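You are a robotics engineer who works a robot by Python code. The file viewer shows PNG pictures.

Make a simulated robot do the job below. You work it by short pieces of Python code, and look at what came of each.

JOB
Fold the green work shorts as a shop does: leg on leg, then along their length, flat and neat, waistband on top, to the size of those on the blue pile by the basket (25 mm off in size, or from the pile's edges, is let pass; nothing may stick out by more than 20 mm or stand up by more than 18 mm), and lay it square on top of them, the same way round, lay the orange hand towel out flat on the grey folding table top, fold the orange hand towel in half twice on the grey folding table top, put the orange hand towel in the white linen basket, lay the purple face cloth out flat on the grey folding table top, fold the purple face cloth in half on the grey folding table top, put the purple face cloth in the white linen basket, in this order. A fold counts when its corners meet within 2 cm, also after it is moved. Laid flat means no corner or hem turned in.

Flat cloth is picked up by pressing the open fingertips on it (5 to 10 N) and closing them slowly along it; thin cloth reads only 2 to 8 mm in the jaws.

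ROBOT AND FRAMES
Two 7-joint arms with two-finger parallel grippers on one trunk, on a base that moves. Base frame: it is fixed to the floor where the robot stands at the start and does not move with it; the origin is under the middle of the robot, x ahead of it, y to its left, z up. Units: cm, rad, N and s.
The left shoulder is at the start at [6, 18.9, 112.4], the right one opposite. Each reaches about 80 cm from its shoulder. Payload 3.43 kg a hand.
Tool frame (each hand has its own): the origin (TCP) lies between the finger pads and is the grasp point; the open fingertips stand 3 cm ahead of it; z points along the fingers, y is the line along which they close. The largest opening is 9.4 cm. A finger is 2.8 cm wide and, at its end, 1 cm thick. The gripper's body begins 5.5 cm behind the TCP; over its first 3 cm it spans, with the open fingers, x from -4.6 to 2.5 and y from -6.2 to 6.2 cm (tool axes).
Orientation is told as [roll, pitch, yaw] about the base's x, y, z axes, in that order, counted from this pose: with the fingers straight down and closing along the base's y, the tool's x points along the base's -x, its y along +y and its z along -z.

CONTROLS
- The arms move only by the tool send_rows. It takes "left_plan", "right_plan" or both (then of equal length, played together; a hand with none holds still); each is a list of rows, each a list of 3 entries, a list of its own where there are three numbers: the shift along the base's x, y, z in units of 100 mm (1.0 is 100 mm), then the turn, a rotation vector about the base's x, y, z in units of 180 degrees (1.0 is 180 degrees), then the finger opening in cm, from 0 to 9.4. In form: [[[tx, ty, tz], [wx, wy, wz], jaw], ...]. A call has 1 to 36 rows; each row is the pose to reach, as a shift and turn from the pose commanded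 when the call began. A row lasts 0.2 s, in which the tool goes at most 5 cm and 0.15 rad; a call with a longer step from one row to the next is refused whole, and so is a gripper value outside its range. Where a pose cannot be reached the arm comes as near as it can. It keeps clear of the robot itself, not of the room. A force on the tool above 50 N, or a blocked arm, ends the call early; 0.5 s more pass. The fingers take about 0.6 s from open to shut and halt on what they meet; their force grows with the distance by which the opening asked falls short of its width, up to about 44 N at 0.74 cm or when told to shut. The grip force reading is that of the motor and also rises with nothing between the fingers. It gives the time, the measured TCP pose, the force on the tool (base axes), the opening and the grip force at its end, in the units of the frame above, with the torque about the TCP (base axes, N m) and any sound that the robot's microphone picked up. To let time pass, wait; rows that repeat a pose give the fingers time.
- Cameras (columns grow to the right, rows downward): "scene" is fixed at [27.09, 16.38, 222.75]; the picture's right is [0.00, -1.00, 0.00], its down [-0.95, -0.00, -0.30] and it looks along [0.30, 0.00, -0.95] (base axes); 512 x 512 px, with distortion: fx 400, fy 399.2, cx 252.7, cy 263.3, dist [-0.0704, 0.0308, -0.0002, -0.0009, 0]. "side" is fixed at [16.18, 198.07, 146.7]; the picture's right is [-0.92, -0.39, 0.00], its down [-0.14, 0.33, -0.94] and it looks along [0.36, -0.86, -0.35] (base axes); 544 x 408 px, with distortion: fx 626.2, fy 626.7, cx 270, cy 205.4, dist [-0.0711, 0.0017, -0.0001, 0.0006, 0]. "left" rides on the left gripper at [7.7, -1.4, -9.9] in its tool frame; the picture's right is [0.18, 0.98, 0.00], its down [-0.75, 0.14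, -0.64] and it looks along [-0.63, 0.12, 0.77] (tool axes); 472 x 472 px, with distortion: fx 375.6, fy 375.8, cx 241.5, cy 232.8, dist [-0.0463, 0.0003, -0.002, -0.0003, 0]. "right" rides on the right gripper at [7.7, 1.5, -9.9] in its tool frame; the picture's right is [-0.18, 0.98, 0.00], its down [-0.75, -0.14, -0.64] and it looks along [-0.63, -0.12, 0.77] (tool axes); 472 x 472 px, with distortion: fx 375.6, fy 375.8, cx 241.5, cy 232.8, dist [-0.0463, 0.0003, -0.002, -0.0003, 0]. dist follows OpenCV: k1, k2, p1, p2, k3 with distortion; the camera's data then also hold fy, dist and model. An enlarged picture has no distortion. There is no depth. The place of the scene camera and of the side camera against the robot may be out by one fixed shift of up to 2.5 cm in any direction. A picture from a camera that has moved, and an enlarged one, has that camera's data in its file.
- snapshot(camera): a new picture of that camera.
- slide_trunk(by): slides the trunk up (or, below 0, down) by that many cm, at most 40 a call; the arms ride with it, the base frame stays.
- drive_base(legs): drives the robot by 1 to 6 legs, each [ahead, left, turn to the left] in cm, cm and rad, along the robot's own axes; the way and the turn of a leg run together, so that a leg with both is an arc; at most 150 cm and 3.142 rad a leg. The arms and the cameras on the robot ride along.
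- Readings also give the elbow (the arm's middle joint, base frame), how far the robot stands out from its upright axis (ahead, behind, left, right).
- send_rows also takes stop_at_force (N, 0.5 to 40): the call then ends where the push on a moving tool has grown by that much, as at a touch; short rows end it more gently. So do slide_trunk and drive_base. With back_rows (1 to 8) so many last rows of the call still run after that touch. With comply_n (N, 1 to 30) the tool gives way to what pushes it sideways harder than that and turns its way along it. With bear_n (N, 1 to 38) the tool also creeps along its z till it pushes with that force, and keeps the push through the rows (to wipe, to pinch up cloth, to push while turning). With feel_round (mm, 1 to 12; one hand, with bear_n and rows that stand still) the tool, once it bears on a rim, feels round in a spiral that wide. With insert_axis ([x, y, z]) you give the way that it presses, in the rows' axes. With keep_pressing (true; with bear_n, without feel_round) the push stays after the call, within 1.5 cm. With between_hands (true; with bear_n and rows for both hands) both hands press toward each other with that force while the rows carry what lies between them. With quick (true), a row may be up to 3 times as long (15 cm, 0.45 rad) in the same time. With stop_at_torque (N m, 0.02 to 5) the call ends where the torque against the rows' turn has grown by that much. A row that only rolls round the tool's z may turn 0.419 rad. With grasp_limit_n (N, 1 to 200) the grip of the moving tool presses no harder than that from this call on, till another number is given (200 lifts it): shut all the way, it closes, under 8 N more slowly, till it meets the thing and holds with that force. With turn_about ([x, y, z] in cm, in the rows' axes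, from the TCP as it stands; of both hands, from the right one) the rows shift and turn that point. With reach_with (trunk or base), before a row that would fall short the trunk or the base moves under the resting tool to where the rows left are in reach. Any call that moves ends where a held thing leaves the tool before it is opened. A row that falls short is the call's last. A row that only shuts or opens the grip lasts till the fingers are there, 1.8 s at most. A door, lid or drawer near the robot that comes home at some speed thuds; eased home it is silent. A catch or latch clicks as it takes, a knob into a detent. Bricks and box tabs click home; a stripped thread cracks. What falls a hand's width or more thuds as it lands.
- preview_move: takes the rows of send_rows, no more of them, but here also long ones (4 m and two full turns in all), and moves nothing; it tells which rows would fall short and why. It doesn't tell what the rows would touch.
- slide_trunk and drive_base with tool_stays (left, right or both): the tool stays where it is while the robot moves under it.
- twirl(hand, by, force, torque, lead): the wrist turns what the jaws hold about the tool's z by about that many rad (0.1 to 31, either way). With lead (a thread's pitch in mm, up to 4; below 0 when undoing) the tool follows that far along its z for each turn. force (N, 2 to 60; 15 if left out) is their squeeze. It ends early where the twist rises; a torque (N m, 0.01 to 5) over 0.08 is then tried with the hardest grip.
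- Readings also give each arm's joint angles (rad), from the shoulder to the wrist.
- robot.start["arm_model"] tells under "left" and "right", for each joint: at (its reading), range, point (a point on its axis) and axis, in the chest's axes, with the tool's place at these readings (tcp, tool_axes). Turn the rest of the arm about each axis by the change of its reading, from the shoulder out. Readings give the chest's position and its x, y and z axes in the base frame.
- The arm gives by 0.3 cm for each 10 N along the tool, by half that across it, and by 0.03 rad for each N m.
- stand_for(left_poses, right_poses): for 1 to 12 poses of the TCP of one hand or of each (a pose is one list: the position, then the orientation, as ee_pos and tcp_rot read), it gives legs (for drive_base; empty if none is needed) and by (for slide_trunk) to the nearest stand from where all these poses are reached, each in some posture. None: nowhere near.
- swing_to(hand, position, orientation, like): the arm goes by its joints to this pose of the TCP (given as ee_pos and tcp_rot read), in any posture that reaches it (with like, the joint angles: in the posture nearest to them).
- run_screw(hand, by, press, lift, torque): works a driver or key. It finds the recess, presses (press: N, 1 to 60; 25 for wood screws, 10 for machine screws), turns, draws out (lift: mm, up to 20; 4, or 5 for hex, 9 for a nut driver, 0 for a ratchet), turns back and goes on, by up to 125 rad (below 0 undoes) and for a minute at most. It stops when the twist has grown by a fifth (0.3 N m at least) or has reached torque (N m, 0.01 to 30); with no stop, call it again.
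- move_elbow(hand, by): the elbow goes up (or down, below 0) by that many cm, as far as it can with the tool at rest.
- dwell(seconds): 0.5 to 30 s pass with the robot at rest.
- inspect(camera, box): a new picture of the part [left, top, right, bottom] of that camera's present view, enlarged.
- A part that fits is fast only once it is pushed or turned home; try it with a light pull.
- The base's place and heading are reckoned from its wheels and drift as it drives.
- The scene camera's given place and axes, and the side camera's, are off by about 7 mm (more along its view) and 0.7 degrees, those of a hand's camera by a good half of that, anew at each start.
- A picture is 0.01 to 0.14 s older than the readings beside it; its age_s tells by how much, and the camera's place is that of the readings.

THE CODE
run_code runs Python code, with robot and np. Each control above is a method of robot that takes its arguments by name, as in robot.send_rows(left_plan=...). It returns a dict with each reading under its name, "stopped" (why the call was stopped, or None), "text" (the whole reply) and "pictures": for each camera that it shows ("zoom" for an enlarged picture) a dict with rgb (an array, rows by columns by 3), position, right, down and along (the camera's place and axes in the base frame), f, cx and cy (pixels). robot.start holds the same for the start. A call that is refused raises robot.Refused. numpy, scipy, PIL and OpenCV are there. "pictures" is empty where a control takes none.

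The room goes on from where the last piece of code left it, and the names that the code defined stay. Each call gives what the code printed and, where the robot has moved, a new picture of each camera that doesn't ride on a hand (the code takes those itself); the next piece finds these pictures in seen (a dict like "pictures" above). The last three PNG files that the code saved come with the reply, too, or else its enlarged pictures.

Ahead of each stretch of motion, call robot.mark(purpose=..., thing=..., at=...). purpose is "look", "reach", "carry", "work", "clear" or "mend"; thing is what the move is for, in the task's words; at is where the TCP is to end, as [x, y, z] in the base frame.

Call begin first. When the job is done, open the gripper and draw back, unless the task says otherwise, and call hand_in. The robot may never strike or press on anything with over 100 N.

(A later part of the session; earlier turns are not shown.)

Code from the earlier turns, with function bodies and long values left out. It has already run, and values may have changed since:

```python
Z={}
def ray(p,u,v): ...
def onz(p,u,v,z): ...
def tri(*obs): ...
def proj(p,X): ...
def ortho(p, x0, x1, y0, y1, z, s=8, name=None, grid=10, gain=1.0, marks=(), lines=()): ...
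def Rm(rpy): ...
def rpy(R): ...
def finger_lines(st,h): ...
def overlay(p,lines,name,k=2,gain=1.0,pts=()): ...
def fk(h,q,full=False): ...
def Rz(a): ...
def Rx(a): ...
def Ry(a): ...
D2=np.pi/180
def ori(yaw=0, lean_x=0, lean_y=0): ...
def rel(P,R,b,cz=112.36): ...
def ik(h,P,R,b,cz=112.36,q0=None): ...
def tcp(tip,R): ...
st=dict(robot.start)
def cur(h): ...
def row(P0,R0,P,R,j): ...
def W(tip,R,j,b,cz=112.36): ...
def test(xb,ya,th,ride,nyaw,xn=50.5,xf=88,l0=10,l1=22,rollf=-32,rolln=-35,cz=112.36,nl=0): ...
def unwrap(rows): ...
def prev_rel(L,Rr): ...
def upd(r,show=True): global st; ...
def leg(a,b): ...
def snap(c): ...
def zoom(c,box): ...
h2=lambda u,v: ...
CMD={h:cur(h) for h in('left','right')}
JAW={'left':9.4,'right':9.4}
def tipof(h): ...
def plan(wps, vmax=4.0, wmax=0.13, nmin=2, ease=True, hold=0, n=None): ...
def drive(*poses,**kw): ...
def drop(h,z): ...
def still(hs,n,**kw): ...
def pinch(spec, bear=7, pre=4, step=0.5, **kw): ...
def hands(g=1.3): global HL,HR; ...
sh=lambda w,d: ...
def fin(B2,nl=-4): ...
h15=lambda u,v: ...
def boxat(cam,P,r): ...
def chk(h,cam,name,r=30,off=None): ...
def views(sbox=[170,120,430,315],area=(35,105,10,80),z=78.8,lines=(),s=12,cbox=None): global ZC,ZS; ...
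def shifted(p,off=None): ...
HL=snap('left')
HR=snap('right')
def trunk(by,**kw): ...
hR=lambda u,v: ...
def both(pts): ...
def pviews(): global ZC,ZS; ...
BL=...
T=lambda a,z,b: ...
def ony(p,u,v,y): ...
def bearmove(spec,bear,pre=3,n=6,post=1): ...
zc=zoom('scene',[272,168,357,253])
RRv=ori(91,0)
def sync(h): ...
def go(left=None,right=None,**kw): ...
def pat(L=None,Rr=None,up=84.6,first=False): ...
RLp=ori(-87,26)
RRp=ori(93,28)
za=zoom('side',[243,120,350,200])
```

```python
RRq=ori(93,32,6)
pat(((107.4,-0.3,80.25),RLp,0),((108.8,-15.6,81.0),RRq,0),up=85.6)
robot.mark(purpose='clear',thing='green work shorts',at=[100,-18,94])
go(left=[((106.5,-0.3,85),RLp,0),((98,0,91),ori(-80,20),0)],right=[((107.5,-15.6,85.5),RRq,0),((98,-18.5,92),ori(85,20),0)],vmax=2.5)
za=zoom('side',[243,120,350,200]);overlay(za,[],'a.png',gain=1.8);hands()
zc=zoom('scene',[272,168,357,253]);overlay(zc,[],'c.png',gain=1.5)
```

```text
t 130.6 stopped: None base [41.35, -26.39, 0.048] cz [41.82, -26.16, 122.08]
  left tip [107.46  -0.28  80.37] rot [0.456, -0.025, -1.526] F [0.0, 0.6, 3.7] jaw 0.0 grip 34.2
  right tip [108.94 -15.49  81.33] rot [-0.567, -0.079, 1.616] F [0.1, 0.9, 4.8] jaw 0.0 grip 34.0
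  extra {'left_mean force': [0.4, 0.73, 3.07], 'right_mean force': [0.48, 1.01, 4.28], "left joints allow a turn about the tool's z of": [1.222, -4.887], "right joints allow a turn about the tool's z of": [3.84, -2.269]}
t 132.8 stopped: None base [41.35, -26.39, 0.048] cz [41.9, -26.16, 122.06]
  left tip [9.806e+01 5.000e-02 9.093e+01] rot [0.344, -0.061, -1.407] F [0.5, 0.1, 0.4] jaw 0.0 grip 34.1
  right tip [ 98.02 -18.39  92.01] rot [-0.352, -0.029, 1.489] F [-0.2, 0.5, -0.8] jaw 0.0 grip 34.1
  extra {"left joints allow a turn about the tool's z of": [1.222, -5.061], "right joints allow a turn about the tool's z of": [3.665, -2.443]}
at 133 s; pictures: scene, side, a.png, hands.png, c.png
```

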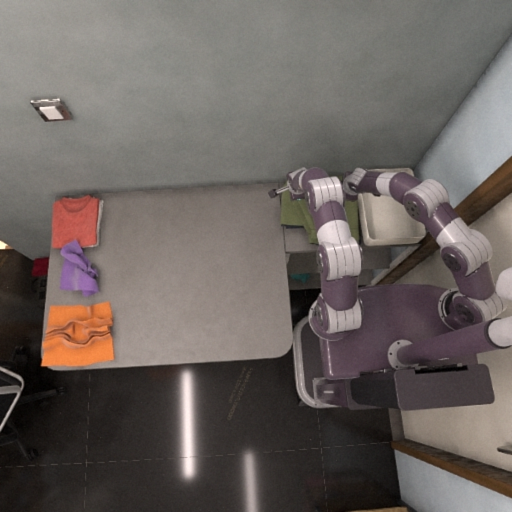

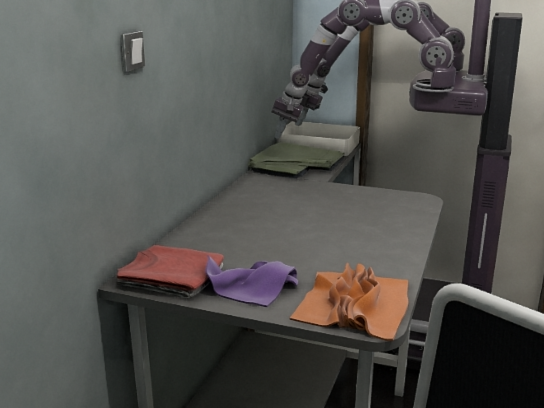

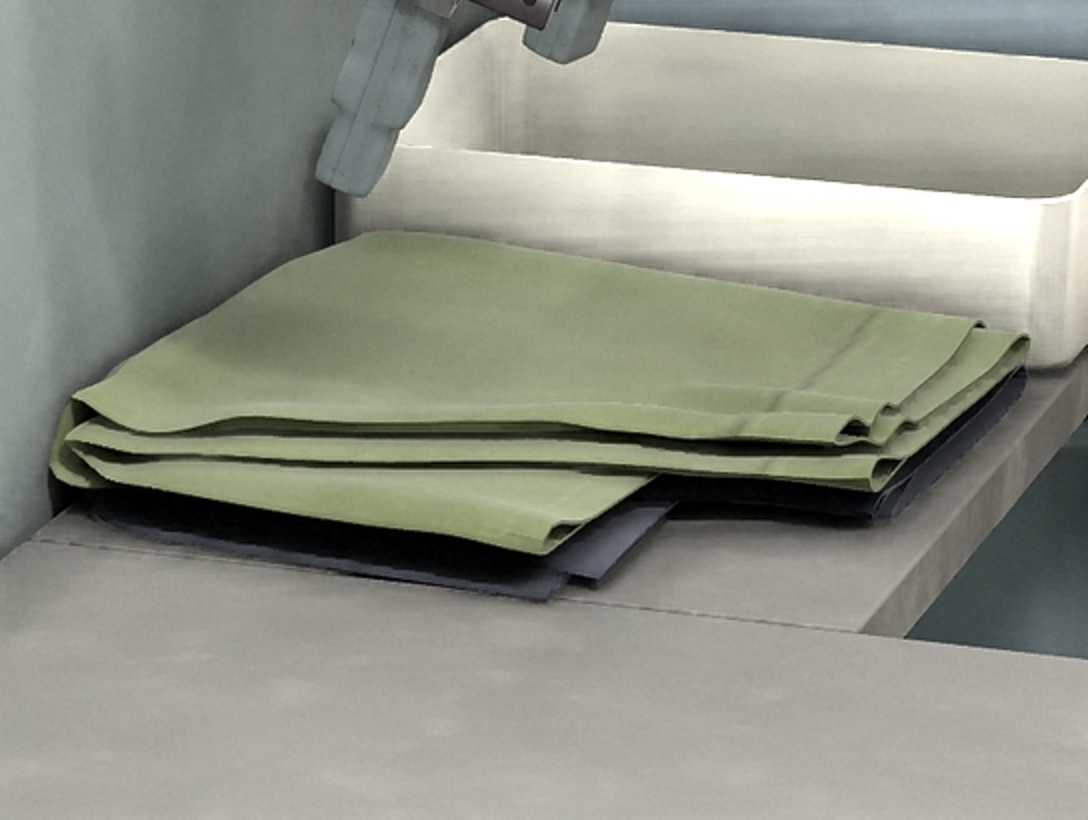

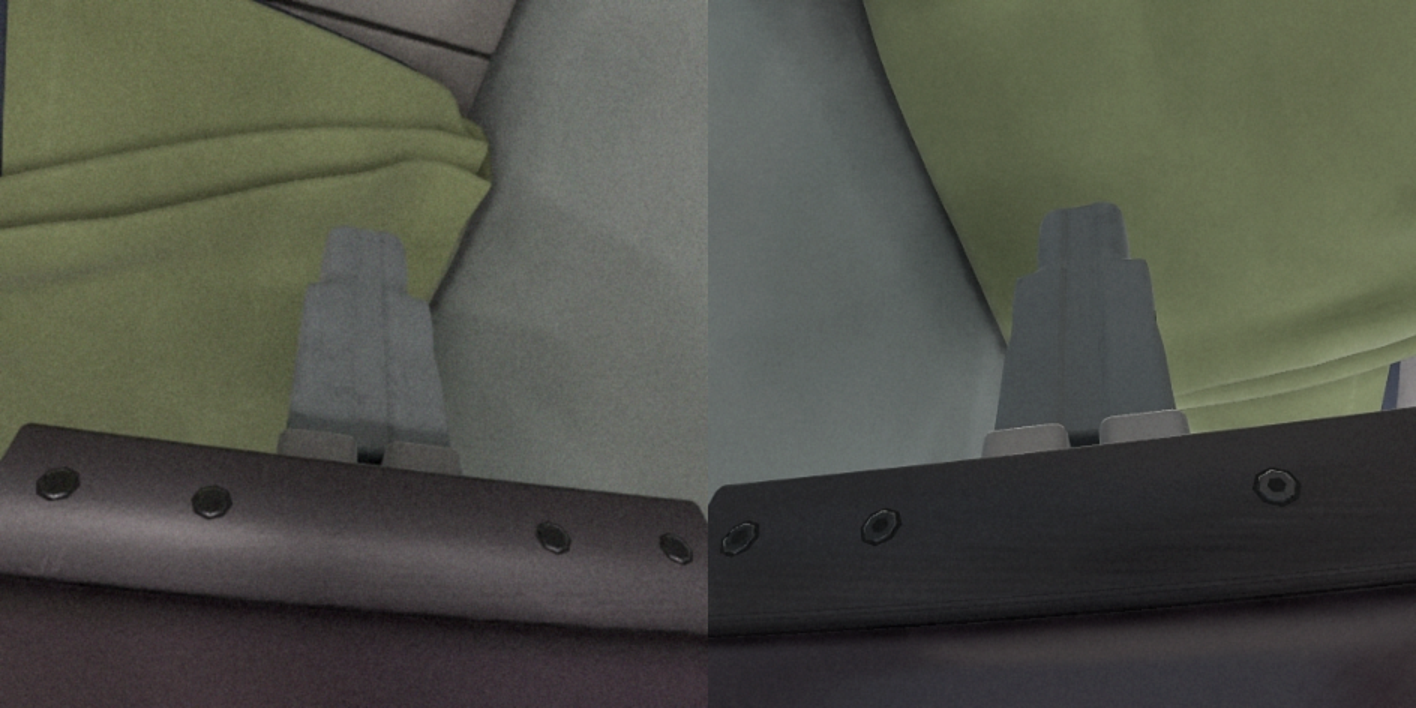

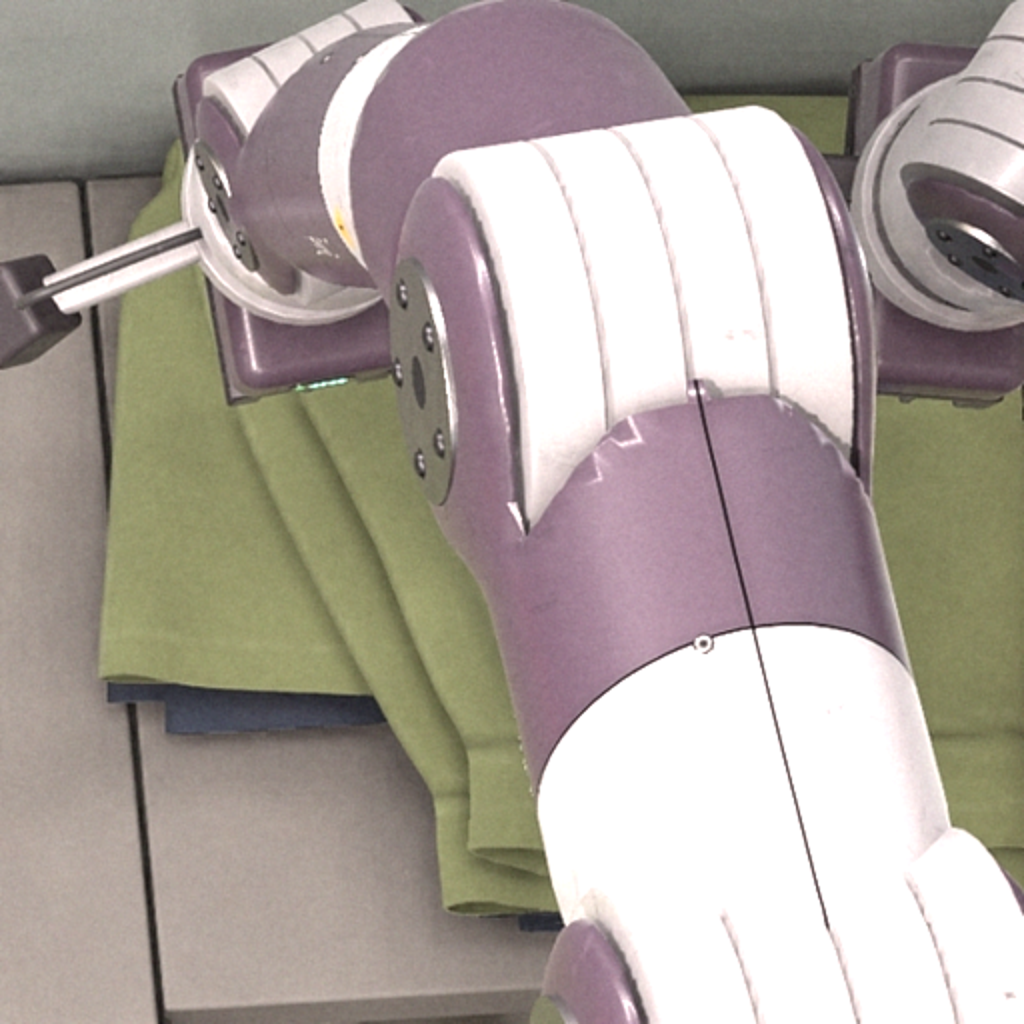

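```python
print('fold top L',ony(za,*h2(75,393),1.7))
print('right edge',[ony(za,*h2(*q),-23.0) for q in[(375,232),(500,243),(620,265),(800,293),(975,321)]])
print('far',[ony(za,*h2(*q),y) for q,y in[((130,355),-3),((205,315),-9.5),((290,262),-17)]])
print('left edge',[ony(za,*h2(*q),y) for q,y in[((250,415),0.0),((450,420),-2),((600,403),-4.0),((850,414),-6.5),((885,404),-9)]])
for x in(107.3,107.6): 
    o,d=ray(za,*h2(205,315));print((o+d*(x-o[0])/d[0]).round(1))
```

```text
fold top L [107.06   1.7   82.87]
right edge [array([105.64, -23.  ,  82.79]), array([100.46, -23.  ,  82.9 ]), array([ 95.56, -23.  ,  82.55]), array([ 88.34, -23.  ,  82.23]), array([ 81.47, -23.  ,  81.9 ])]
far [array([107.03,  -3.  ,  83.02]), array([106.92,  -9.5 ,  82.84]), array([106.68, -17.  ,  83.  ])]
left edge [array([101.05,   0.  ,  82.3 ]), array([94.25, -2.  , 82.35]), array([89.38, -4.  , 82.99]), array([80.99, -6.5 , 82.88]), array([80.5 , -9.  , 82.62])]
[107.3 -10.4  82.6]
[107.6 -11.1  82.4]
at 133 s; pictures: none, as the robot has not moved
```

```python
Z['o2']=zoom('scene',[35,290,125,380]);_=ortho(Z['o2'],30,64,60,97,78.7,s=26,name='a.png',grid=5)
Z['o2s']=zoom('side',[285,250,420,351]);overlay(Z['o2s'],[],'b.png',gain=1.3)
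def tw(b,cz):
    b=(b[0],b[1],b[2]*D2)
    L=[W((41,67.3,92),ori(8),4,b,cz),W((41,67.3,78.5),ori(8),4,b,cz),W((41.5,68,92),ori(8),0,b,cz),W((45,68,112),ori(-15,5),0,b,cz),W((58,66,112),ori(-60,12),0,b,cz),W((76,64,110),ori(-90,30),0,b,cz),W((62,64,90),ori(-90,25),0,b,cz),W((50,64,79),ori(-90,0),0,b,cz)]
    Rr=[W((56.5,70.5,92),ori(10),4,b,cz),W((56.5,70.5,78.5),ori(10),4,b,cz),W((57,69,92),ori(8,5,5),0,b,cz),W((62,57,112),ori(-15,12,12),0,b,cz),W((70,35,112),ori(-60,20),0,b,cz),W((76,20,110),ori(-90,30),0,b,cz),W((62,20,90),ori(-90,25),0,b,cz),W((50,20,79),ori(-90,0),0,b,cz)]
    return prev_rel(L,Rr)
for b in[(12,52,10),(12,55,0),(13,55,10),(12,50,18)]: print(b,tw(b,122))
```

```text
(12, 52, 10) every row is in reach
(12, 55, 0) every row is in reach
(13, 55, 10) every row is in reach
(12, 50, 18) every row is in reach
at 133 s; pictures: scene, side, a.png, b.png
```

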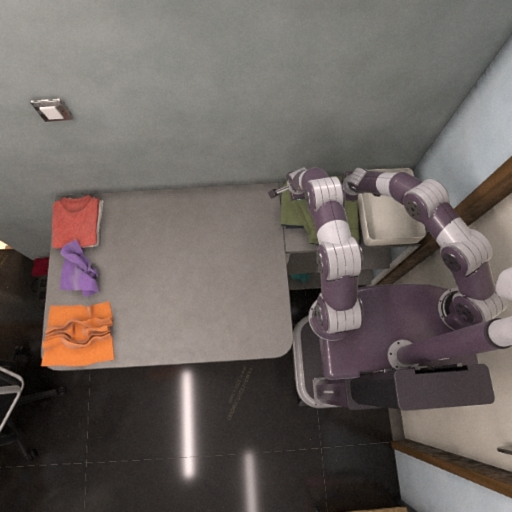

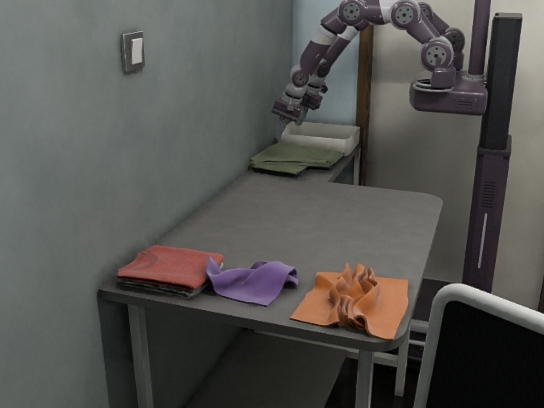

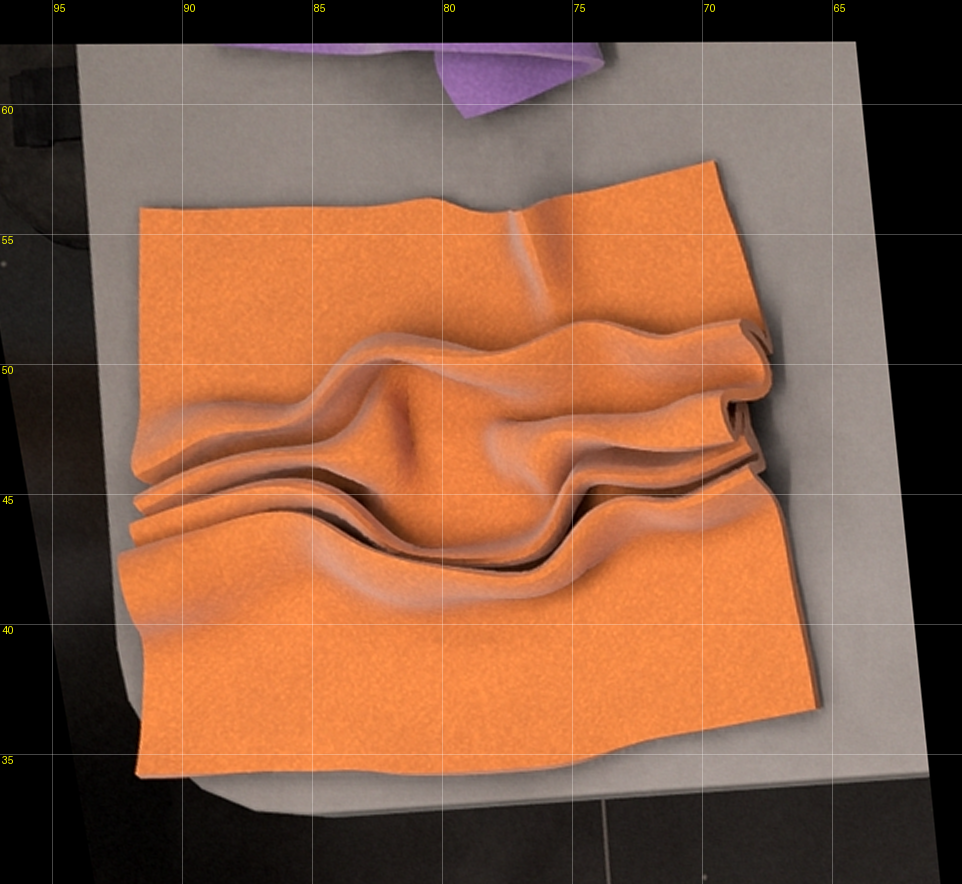

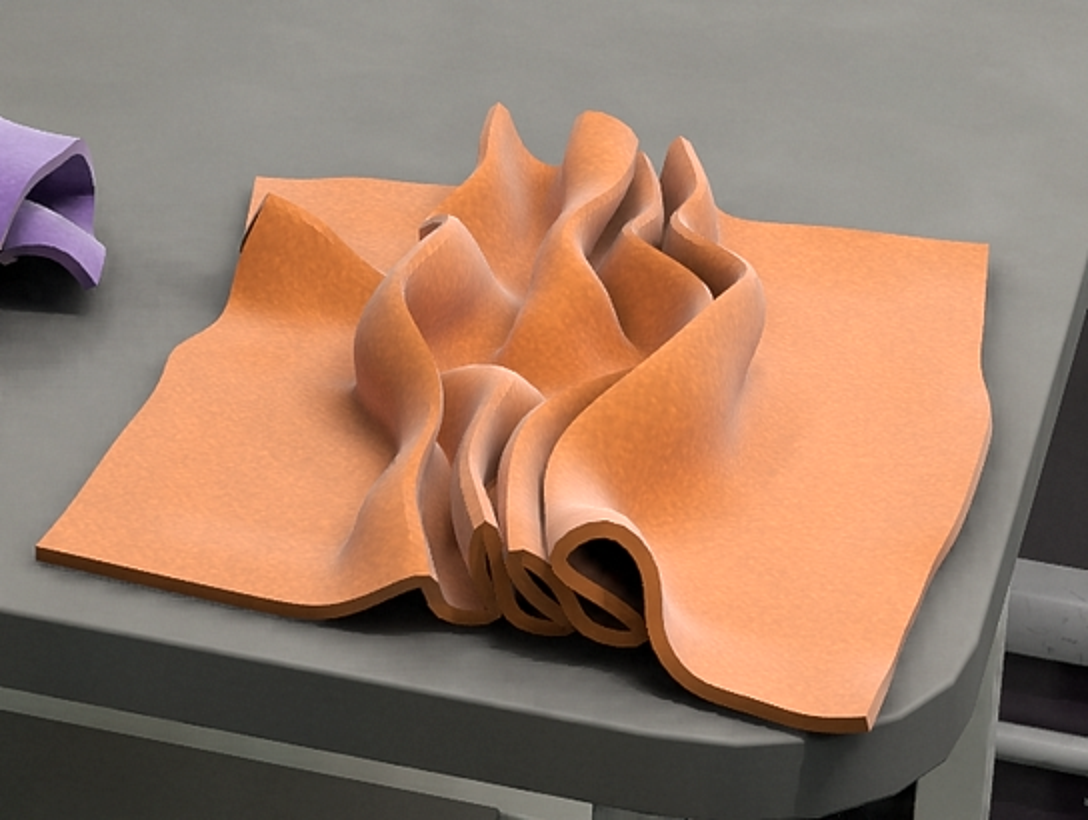

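```python
def xfer(tip,R,bT):
    # world pose at stand bT (x,y,deg) -> world pose at the present stand
    b=st['robot x, y, heading'];c=st['chest position'];a=b[2]-bT[2]*D2
    p=Rz(a)@(np.array(tip,float)-[bT[0],bT[1],0])+[b[0],b[1],0]
    return p,Rz(a)@R
ST=(12,52,10)
robot.mark(purpose='reach',thing='orange hand towel',at=[56.5,70.5,82])
pl,Rl=xfer((41.3,66.5,93),ori(8),ST);pr,Rr_=xfer((57,68.5,93),ori(12),ST)
go(left=[((84,-2,94),ori(-45,8),2),(pl,Rl,4.5)],right=[((93,-18,95),ori(50,10),2),(pr,Rr_,4.5)],vmax=4)
drive((14,-27,3),(12,52,10))
hands()
```

```text
t 136.3 stopped: None base [41.35, -26.39, 0.048] cz [41.79, -26.2, 122.05]
  left tip [ 72.22 -15.67  92.97] rot [0.004, 0.007, 0.012] F [0.4, 0.5, 0.2] jaw 4.6 grip 0.0
  right tip [ 88.05 -15.72  92.95] rot [-0.005, -0.002, 0.082] F [0.0, 0.2, -0.2] jaw 4.6 grip 0.0
  extra {"left joints allow a turn about the tool's z of": [6.109, -2.618], "right joints allow a turn about the tool's z of": [2.443, -3.491]}
t 142.2 stopped: None base [12.26, 51.62, 0.154] cz [12.51, 51.51, 122.06]
  left tip [41.65 65.28 92.99] rot [0.004, 0.001, 0.12] F [0.7, 0.3, 0.1] jaw 4.6 grip 0.0
  right tip [57.39 66.95 92.99] rot [-0.002, 0.0, 0.191] F [0.0, 0.1, -0.1] jaw 4.6 grip 0.0
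at 142 s; pictures: scene, side, hands.png
```

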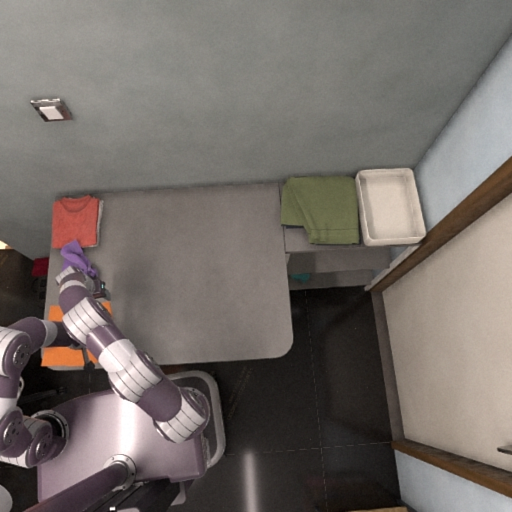

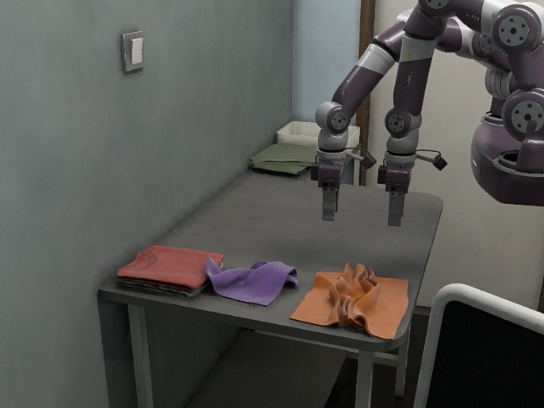

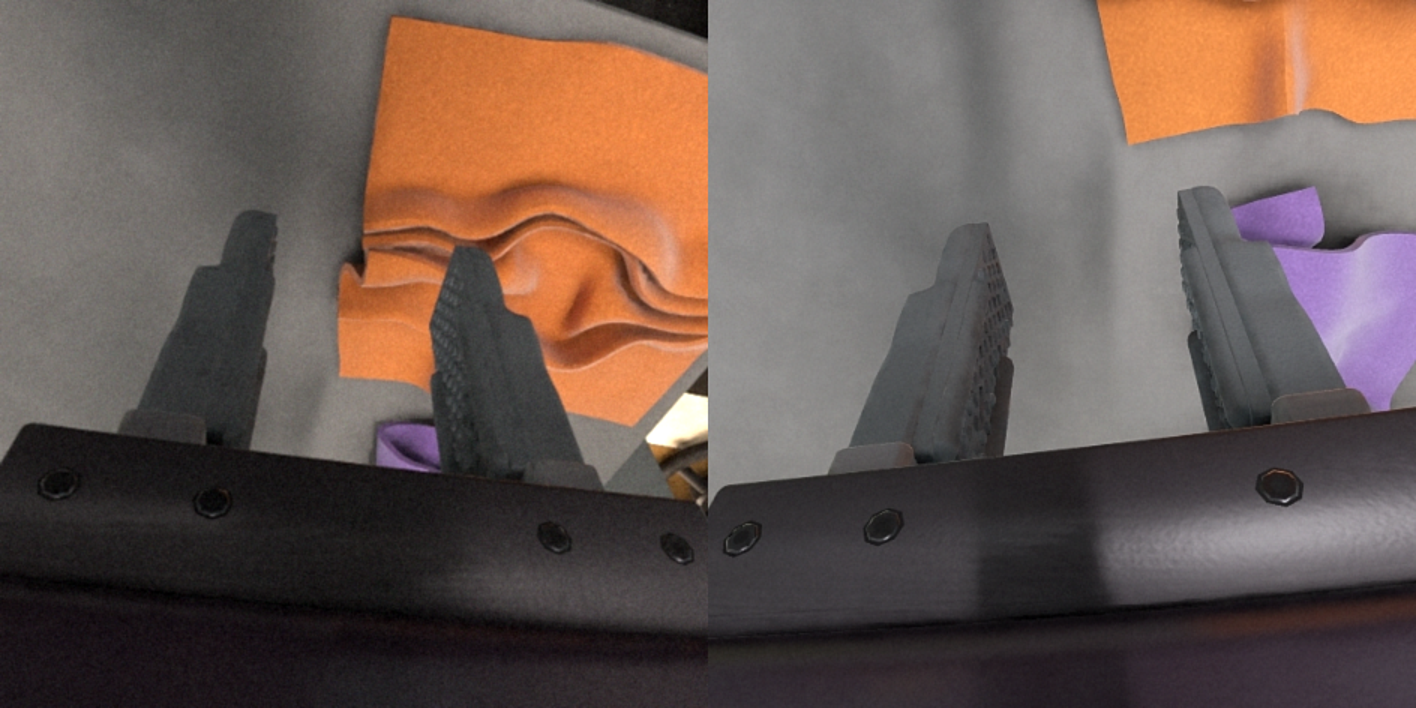

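```python
def fixcam(p,h):
    q=dict(p);d={'left':(0.08,-0.14),'right':(-0.5,0.22)}[h]
    q['position']=np.array(p['position'])+d[0]*np.array(p['right'])+d[1]*np.array(p['down']);return q
_snap=snap
def snap(c): return fixcam(_snap(c),c) if c in('left','right') else _snap(c)
hands()
for h,p in(('left',HL),('right',HR)):
    P,R=cur(h);w=st[h+'_gripper_width']/2
    print(h,(proj(p,np.array([P+R@np.array([1.3,s*w,2.9]) for s in(-1,1)]))*1.5).round(0))
print('C',onz(HL,*h15(391,17),78.6).round(2),'cam (36.9,65.6)')
print('D',onz(HL,*h15(339,376),78.6).round(2),onz(HR,*hR(1129,145),78.6).round(2),'cam (57.9,69.5)')
print('edges',onz(HL,*h15(366,200),78.6).round(2),onz(HL,*h15(520,42),78.6).round(2),onz(HR,*hR(1098,2),78.6).round(2),onz(HR,*hR(1290,115),78.6).round(2))
zc=zoom('scene',[268,160,378,270]);_=ortho(zc,70,112,-32,12,81.8,s=20,name='t.png',gain=1.4,grid=5,lines=[BL])
```

```text
left [[278. 207.]
 [459. 237.]]
right [[282. 226.]
 [462. 195.]]
C [37.88 65.48 78.6 ] cam (36.9,65.6)
D [58.49 69.07 78.6 ] [59.68 69.39 78.6 ] cam (57.9,69.5)
edges [46.2  67.01 78.6 ] [37.06 71.2  78.6 ] [53.54 67.65 78.6 ] [58.13 77.   78.6 ]
at 142 s; pictures: hands.png, t.png
```

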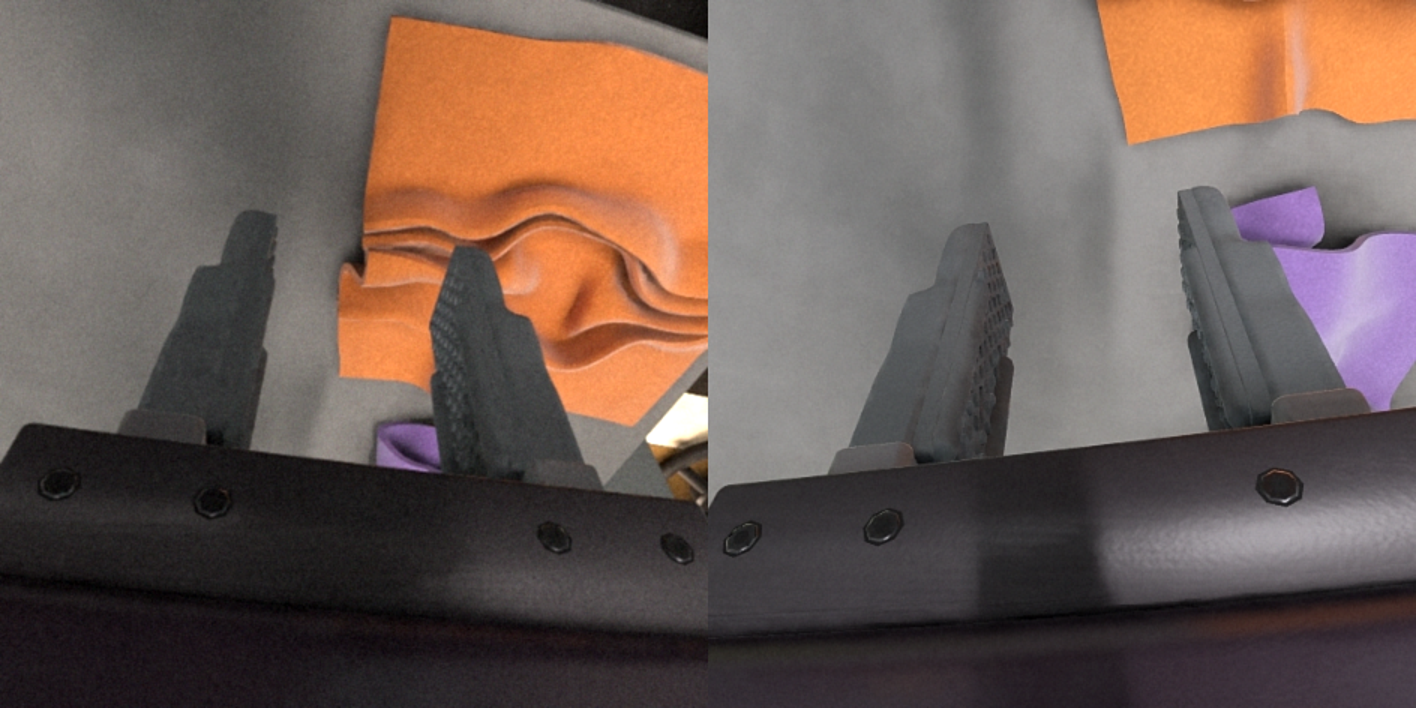

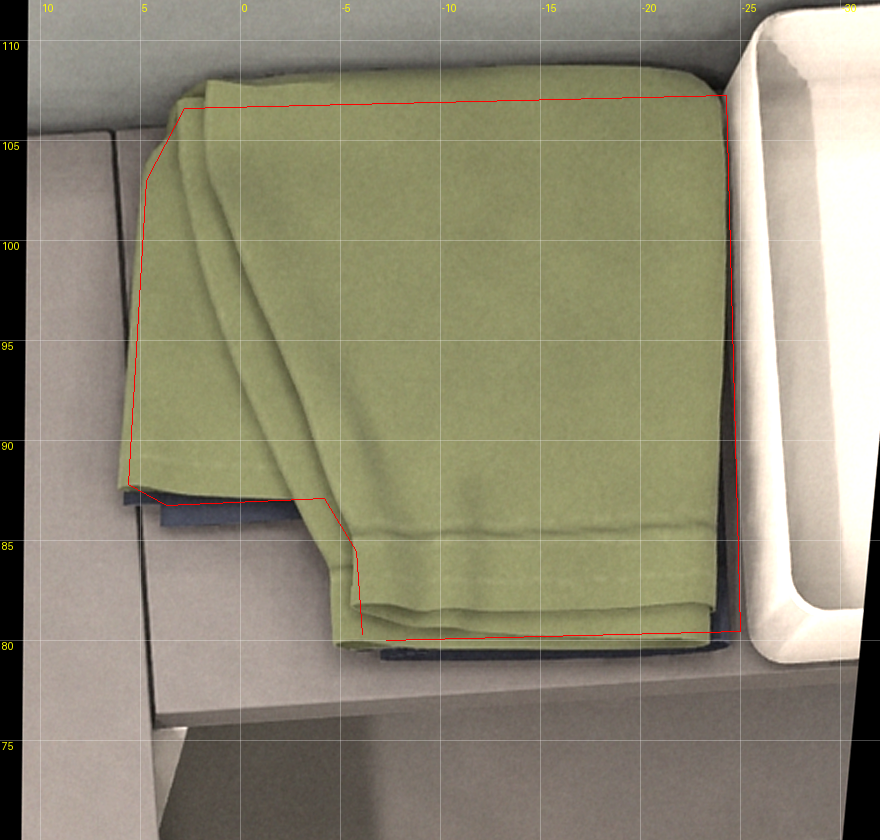

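```python
RLc=ori(10);RRc=ori(15)
go(left=[((39.8,68.8,84),RLc,4.6),((39.5,69.35,78.9),RLc,4.6)],right=[((56.7,71.4,84.4),RRc,4.4),((56.5,72.1,79.4),RRc,4.4)],vmax=2.8)
hands()
import shutil;shutil.copy('hands.png','h0.png')
r=pinch({'left':(-0.2,1.2,0),'right':(-0.3,1.1,0)},bear=7,pre=5)
hands()
z=zoom('side',[275,200,440,345]);overlay(z,[],'s.png',gain=1.3)
```

```text
t 144.2 stopped: None base [12.25, 51.63, 0.154] cz [12.49, 51.67, 121.85]
  left tip [39.44 69.49 78.88] rot [-0.004, 0.002, 0.178] F [0.3, -0.1, 0.1] jaw 4.6 grip 0.2
  right tip [56.46 72.21 79.4 ] rot [-0.002, -0.004, 0.257] F [0.1, 0.1, 0.1] jaw 4.6 grip 0.1
  extra {"left joints allow a turn about the tool's z of": [3.142, -2.618], "right joints allow a turn about the tool's z of": [2.443, -3.491]}
t 147.8 stopped: None base [12.25, 51.63, 0.154] cz [12.4, 51.57, 121.86]
  left tip [39.28 70.55 78.32] rot [-0.003, 0.002, 0.173] F [0.6, -1.3, 5.5] jaw 0.52 grip 11.8
  right tip [56.26 73.26 78.79] rot [-0.002, 0.002, 0.255] F [0.5, -1.8, 7.2] jaw 0.42 grip 44.1
  extra {'left_mean force': [0.48, -1.77, 7.25], 'right_mean force': [0.79, -1.67, 6.64], "left joints allow a turn about the tool's z of": [3.142, -2.793], "right joints allow a turn about the tool's z of": [2.443, -3.491]}
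at 148 s; pictures: scene, side, h0.png, hands.png, s.png
```

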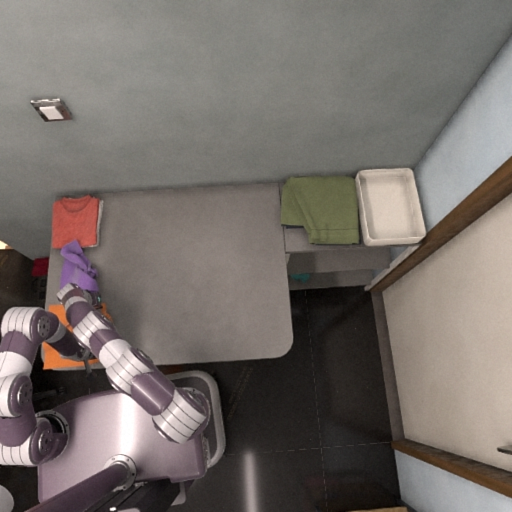

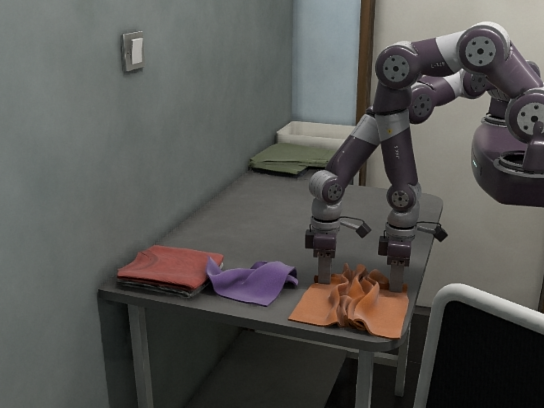

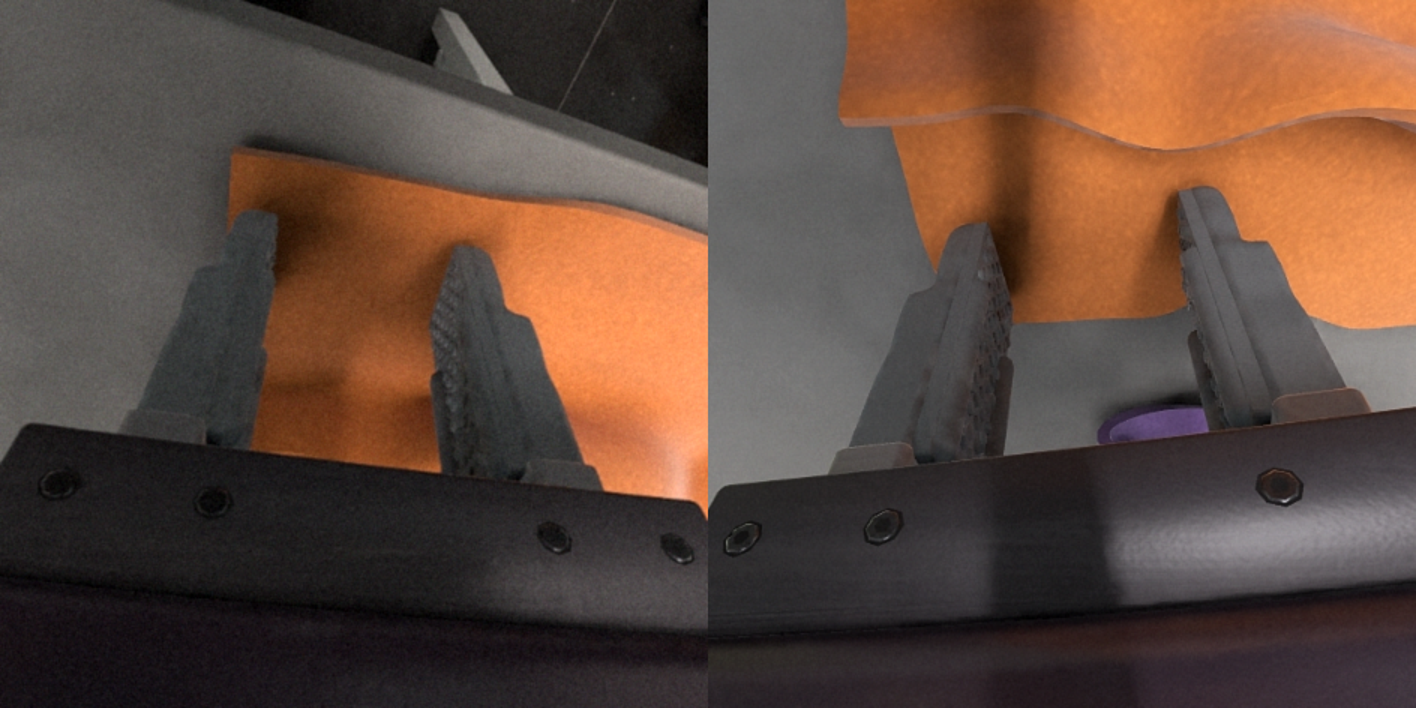

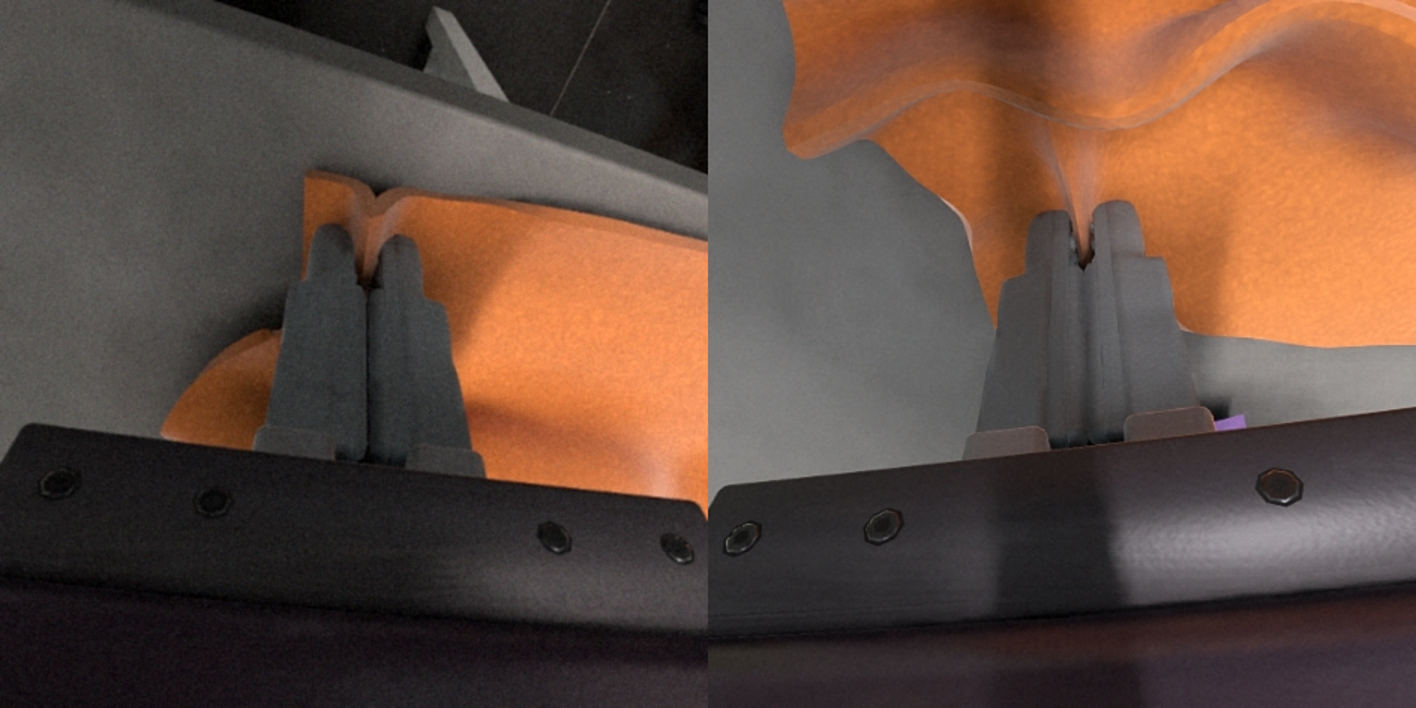

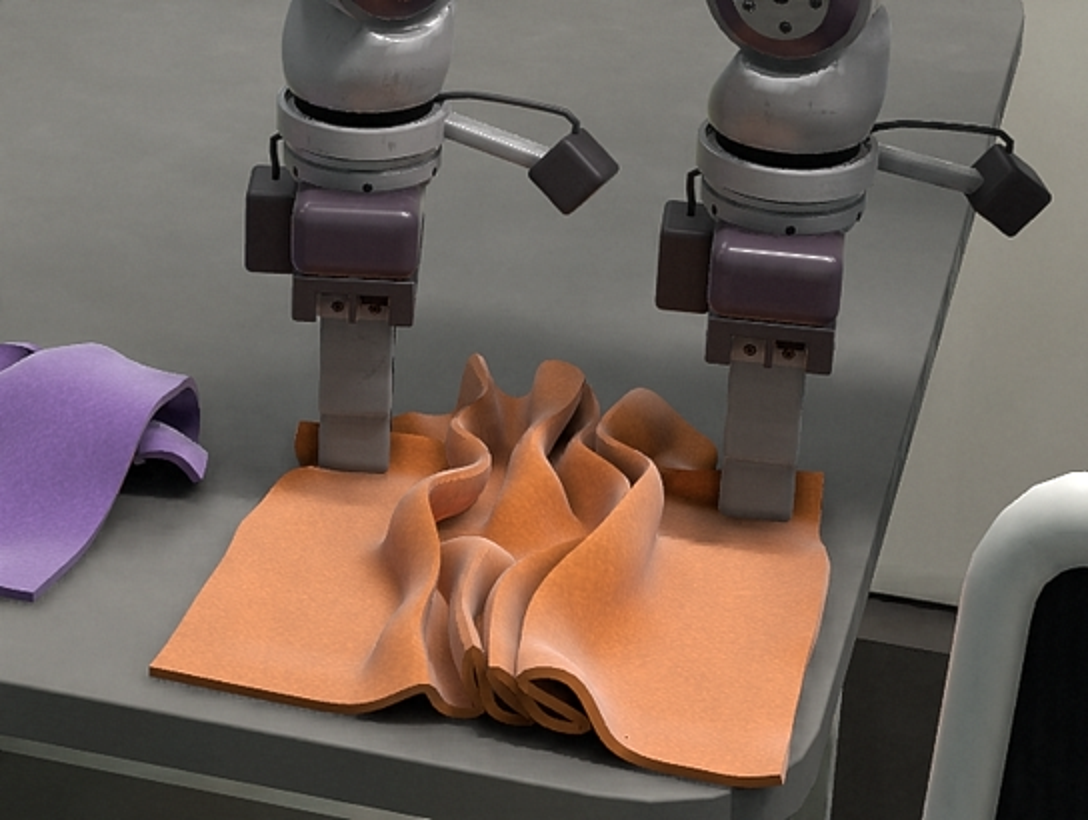

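```python
robot.mark(purpose='work',thing='orange hand towel',at=[50,22,82])
go(left=[((40.5,67,90),ori(0),0),((48,63,105),ori(-45,5),0),((64,59,108),ori(-88,15),0)],
   right=[((58,66.5,90.4),ori(0,3),0),((64,44,105.4),ori(-45,12),0),((65,25,108.4),ori(-88,15),0)],vmax=3.0)
hands()
z=zoom('side',[250,60,490,330]);overlay(z,[],'s.png',gain=1.3)
```

```text
t 154.1 stopped: None base [12.25, 51.63, 0.154] cz [12.49, 51.47, 122.44]
  left tip [ 63.98  59.01 107.92] rot [0.264, -0.016, -1.534] F [0.3, 0.5, 0.3] jaw 0.52 grip 11.2
  right tip [ 64.93  25.02 108.29] rot [0.262, -0.012, -1.531] F [-0.2, 0.6, -0.5] jaw 0.42 grip 43.9
  extra {"left joints allow a turn about the tool's z of": [1.745, -4.189], "right joints allow a turn about the tool's z of": [1.745, -4.189]}
at 155 s; pictures: scene, side, hands.png, s.png
```

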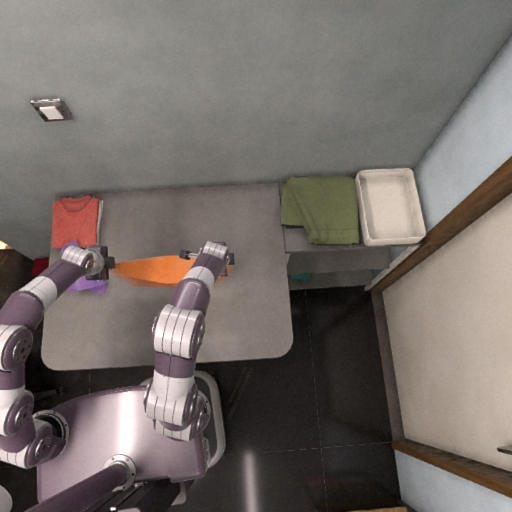

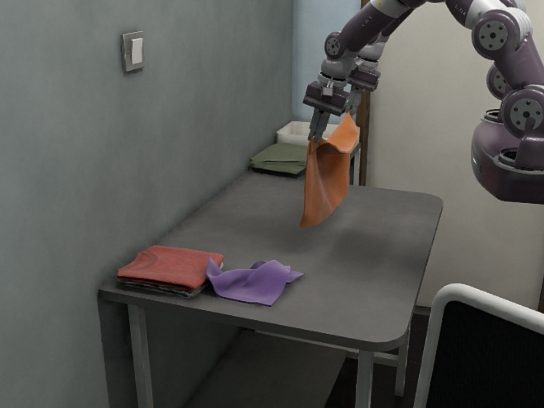

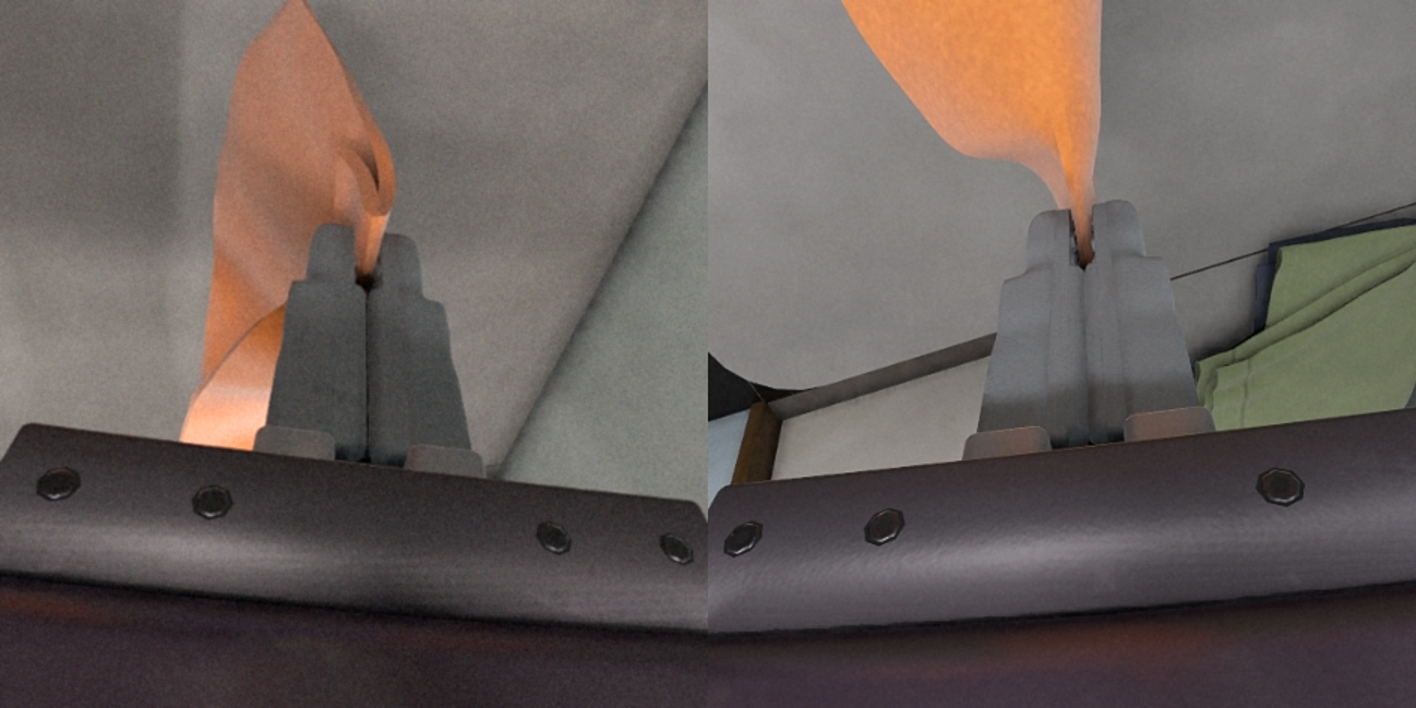

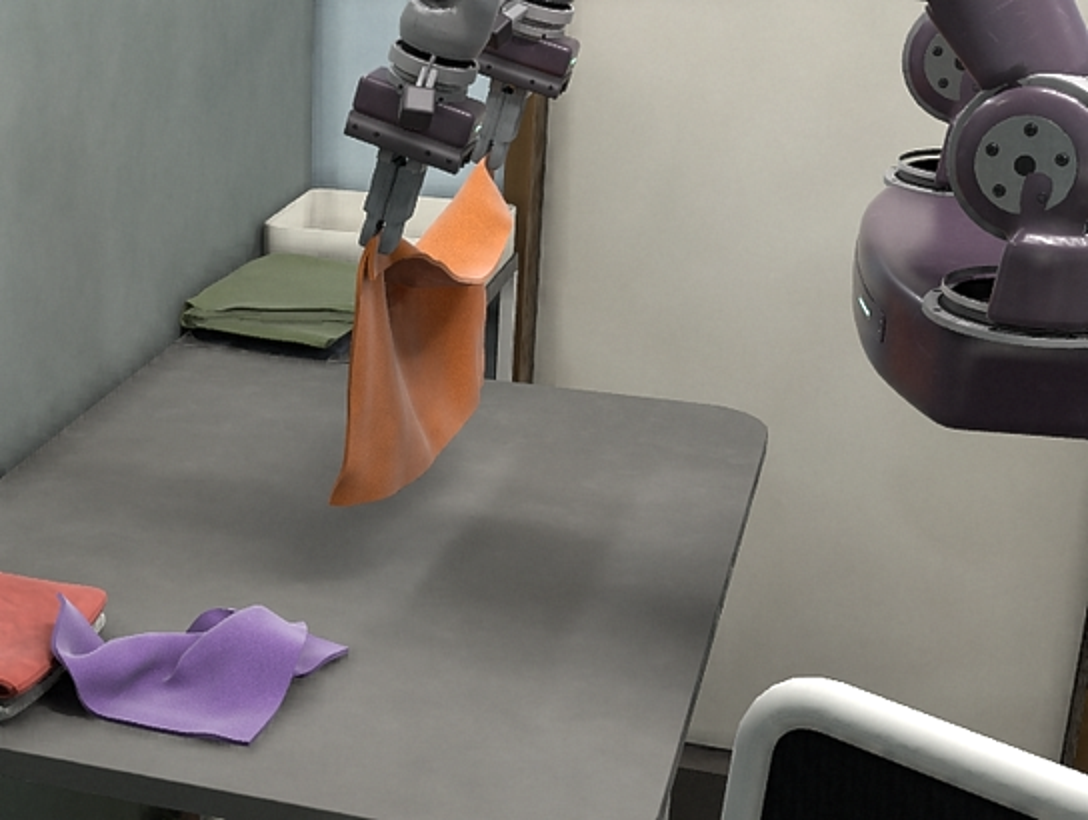

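```python
go(left=[((78,58,103.5),ori(-88,27),0)],right=[((78.6,21.6,103.9),ori(-88,27),0)],vmax=2.5)
hands()
z=zoom('side',[200,60,440,330]);overlay(z,[],'s.png',gain=1.3)
zc=zoom('scene',[70,170,270,370]);overlay(zc,[],'c.png',gain=1.2)
```

```text
t 158.4 stopped: None base [12.25, 51.63, 0.154] cz [12.63, 51.43, 122.44]
  left tip [ 78.02  57.98 103.48] rot [0.471, -0.017, -1.539] F [0.3, 0.8, 0.3] jaw 0.49 grip 11.3
  right tip [ 78.49  21.56 103.8 ] rot [0.468, -0.017, -1.538] F [-0.3, 0.1, -0.9] jaw 0.42 grip 43.5
  extra {"left joints allow a turn about the tool's z of": [1.745, -4.014], "right joints allow a turn about the tool's z of": [1.92, -4.014]}
at 160 s; pictures: scene, side, hands.png, s.png, c.png
```

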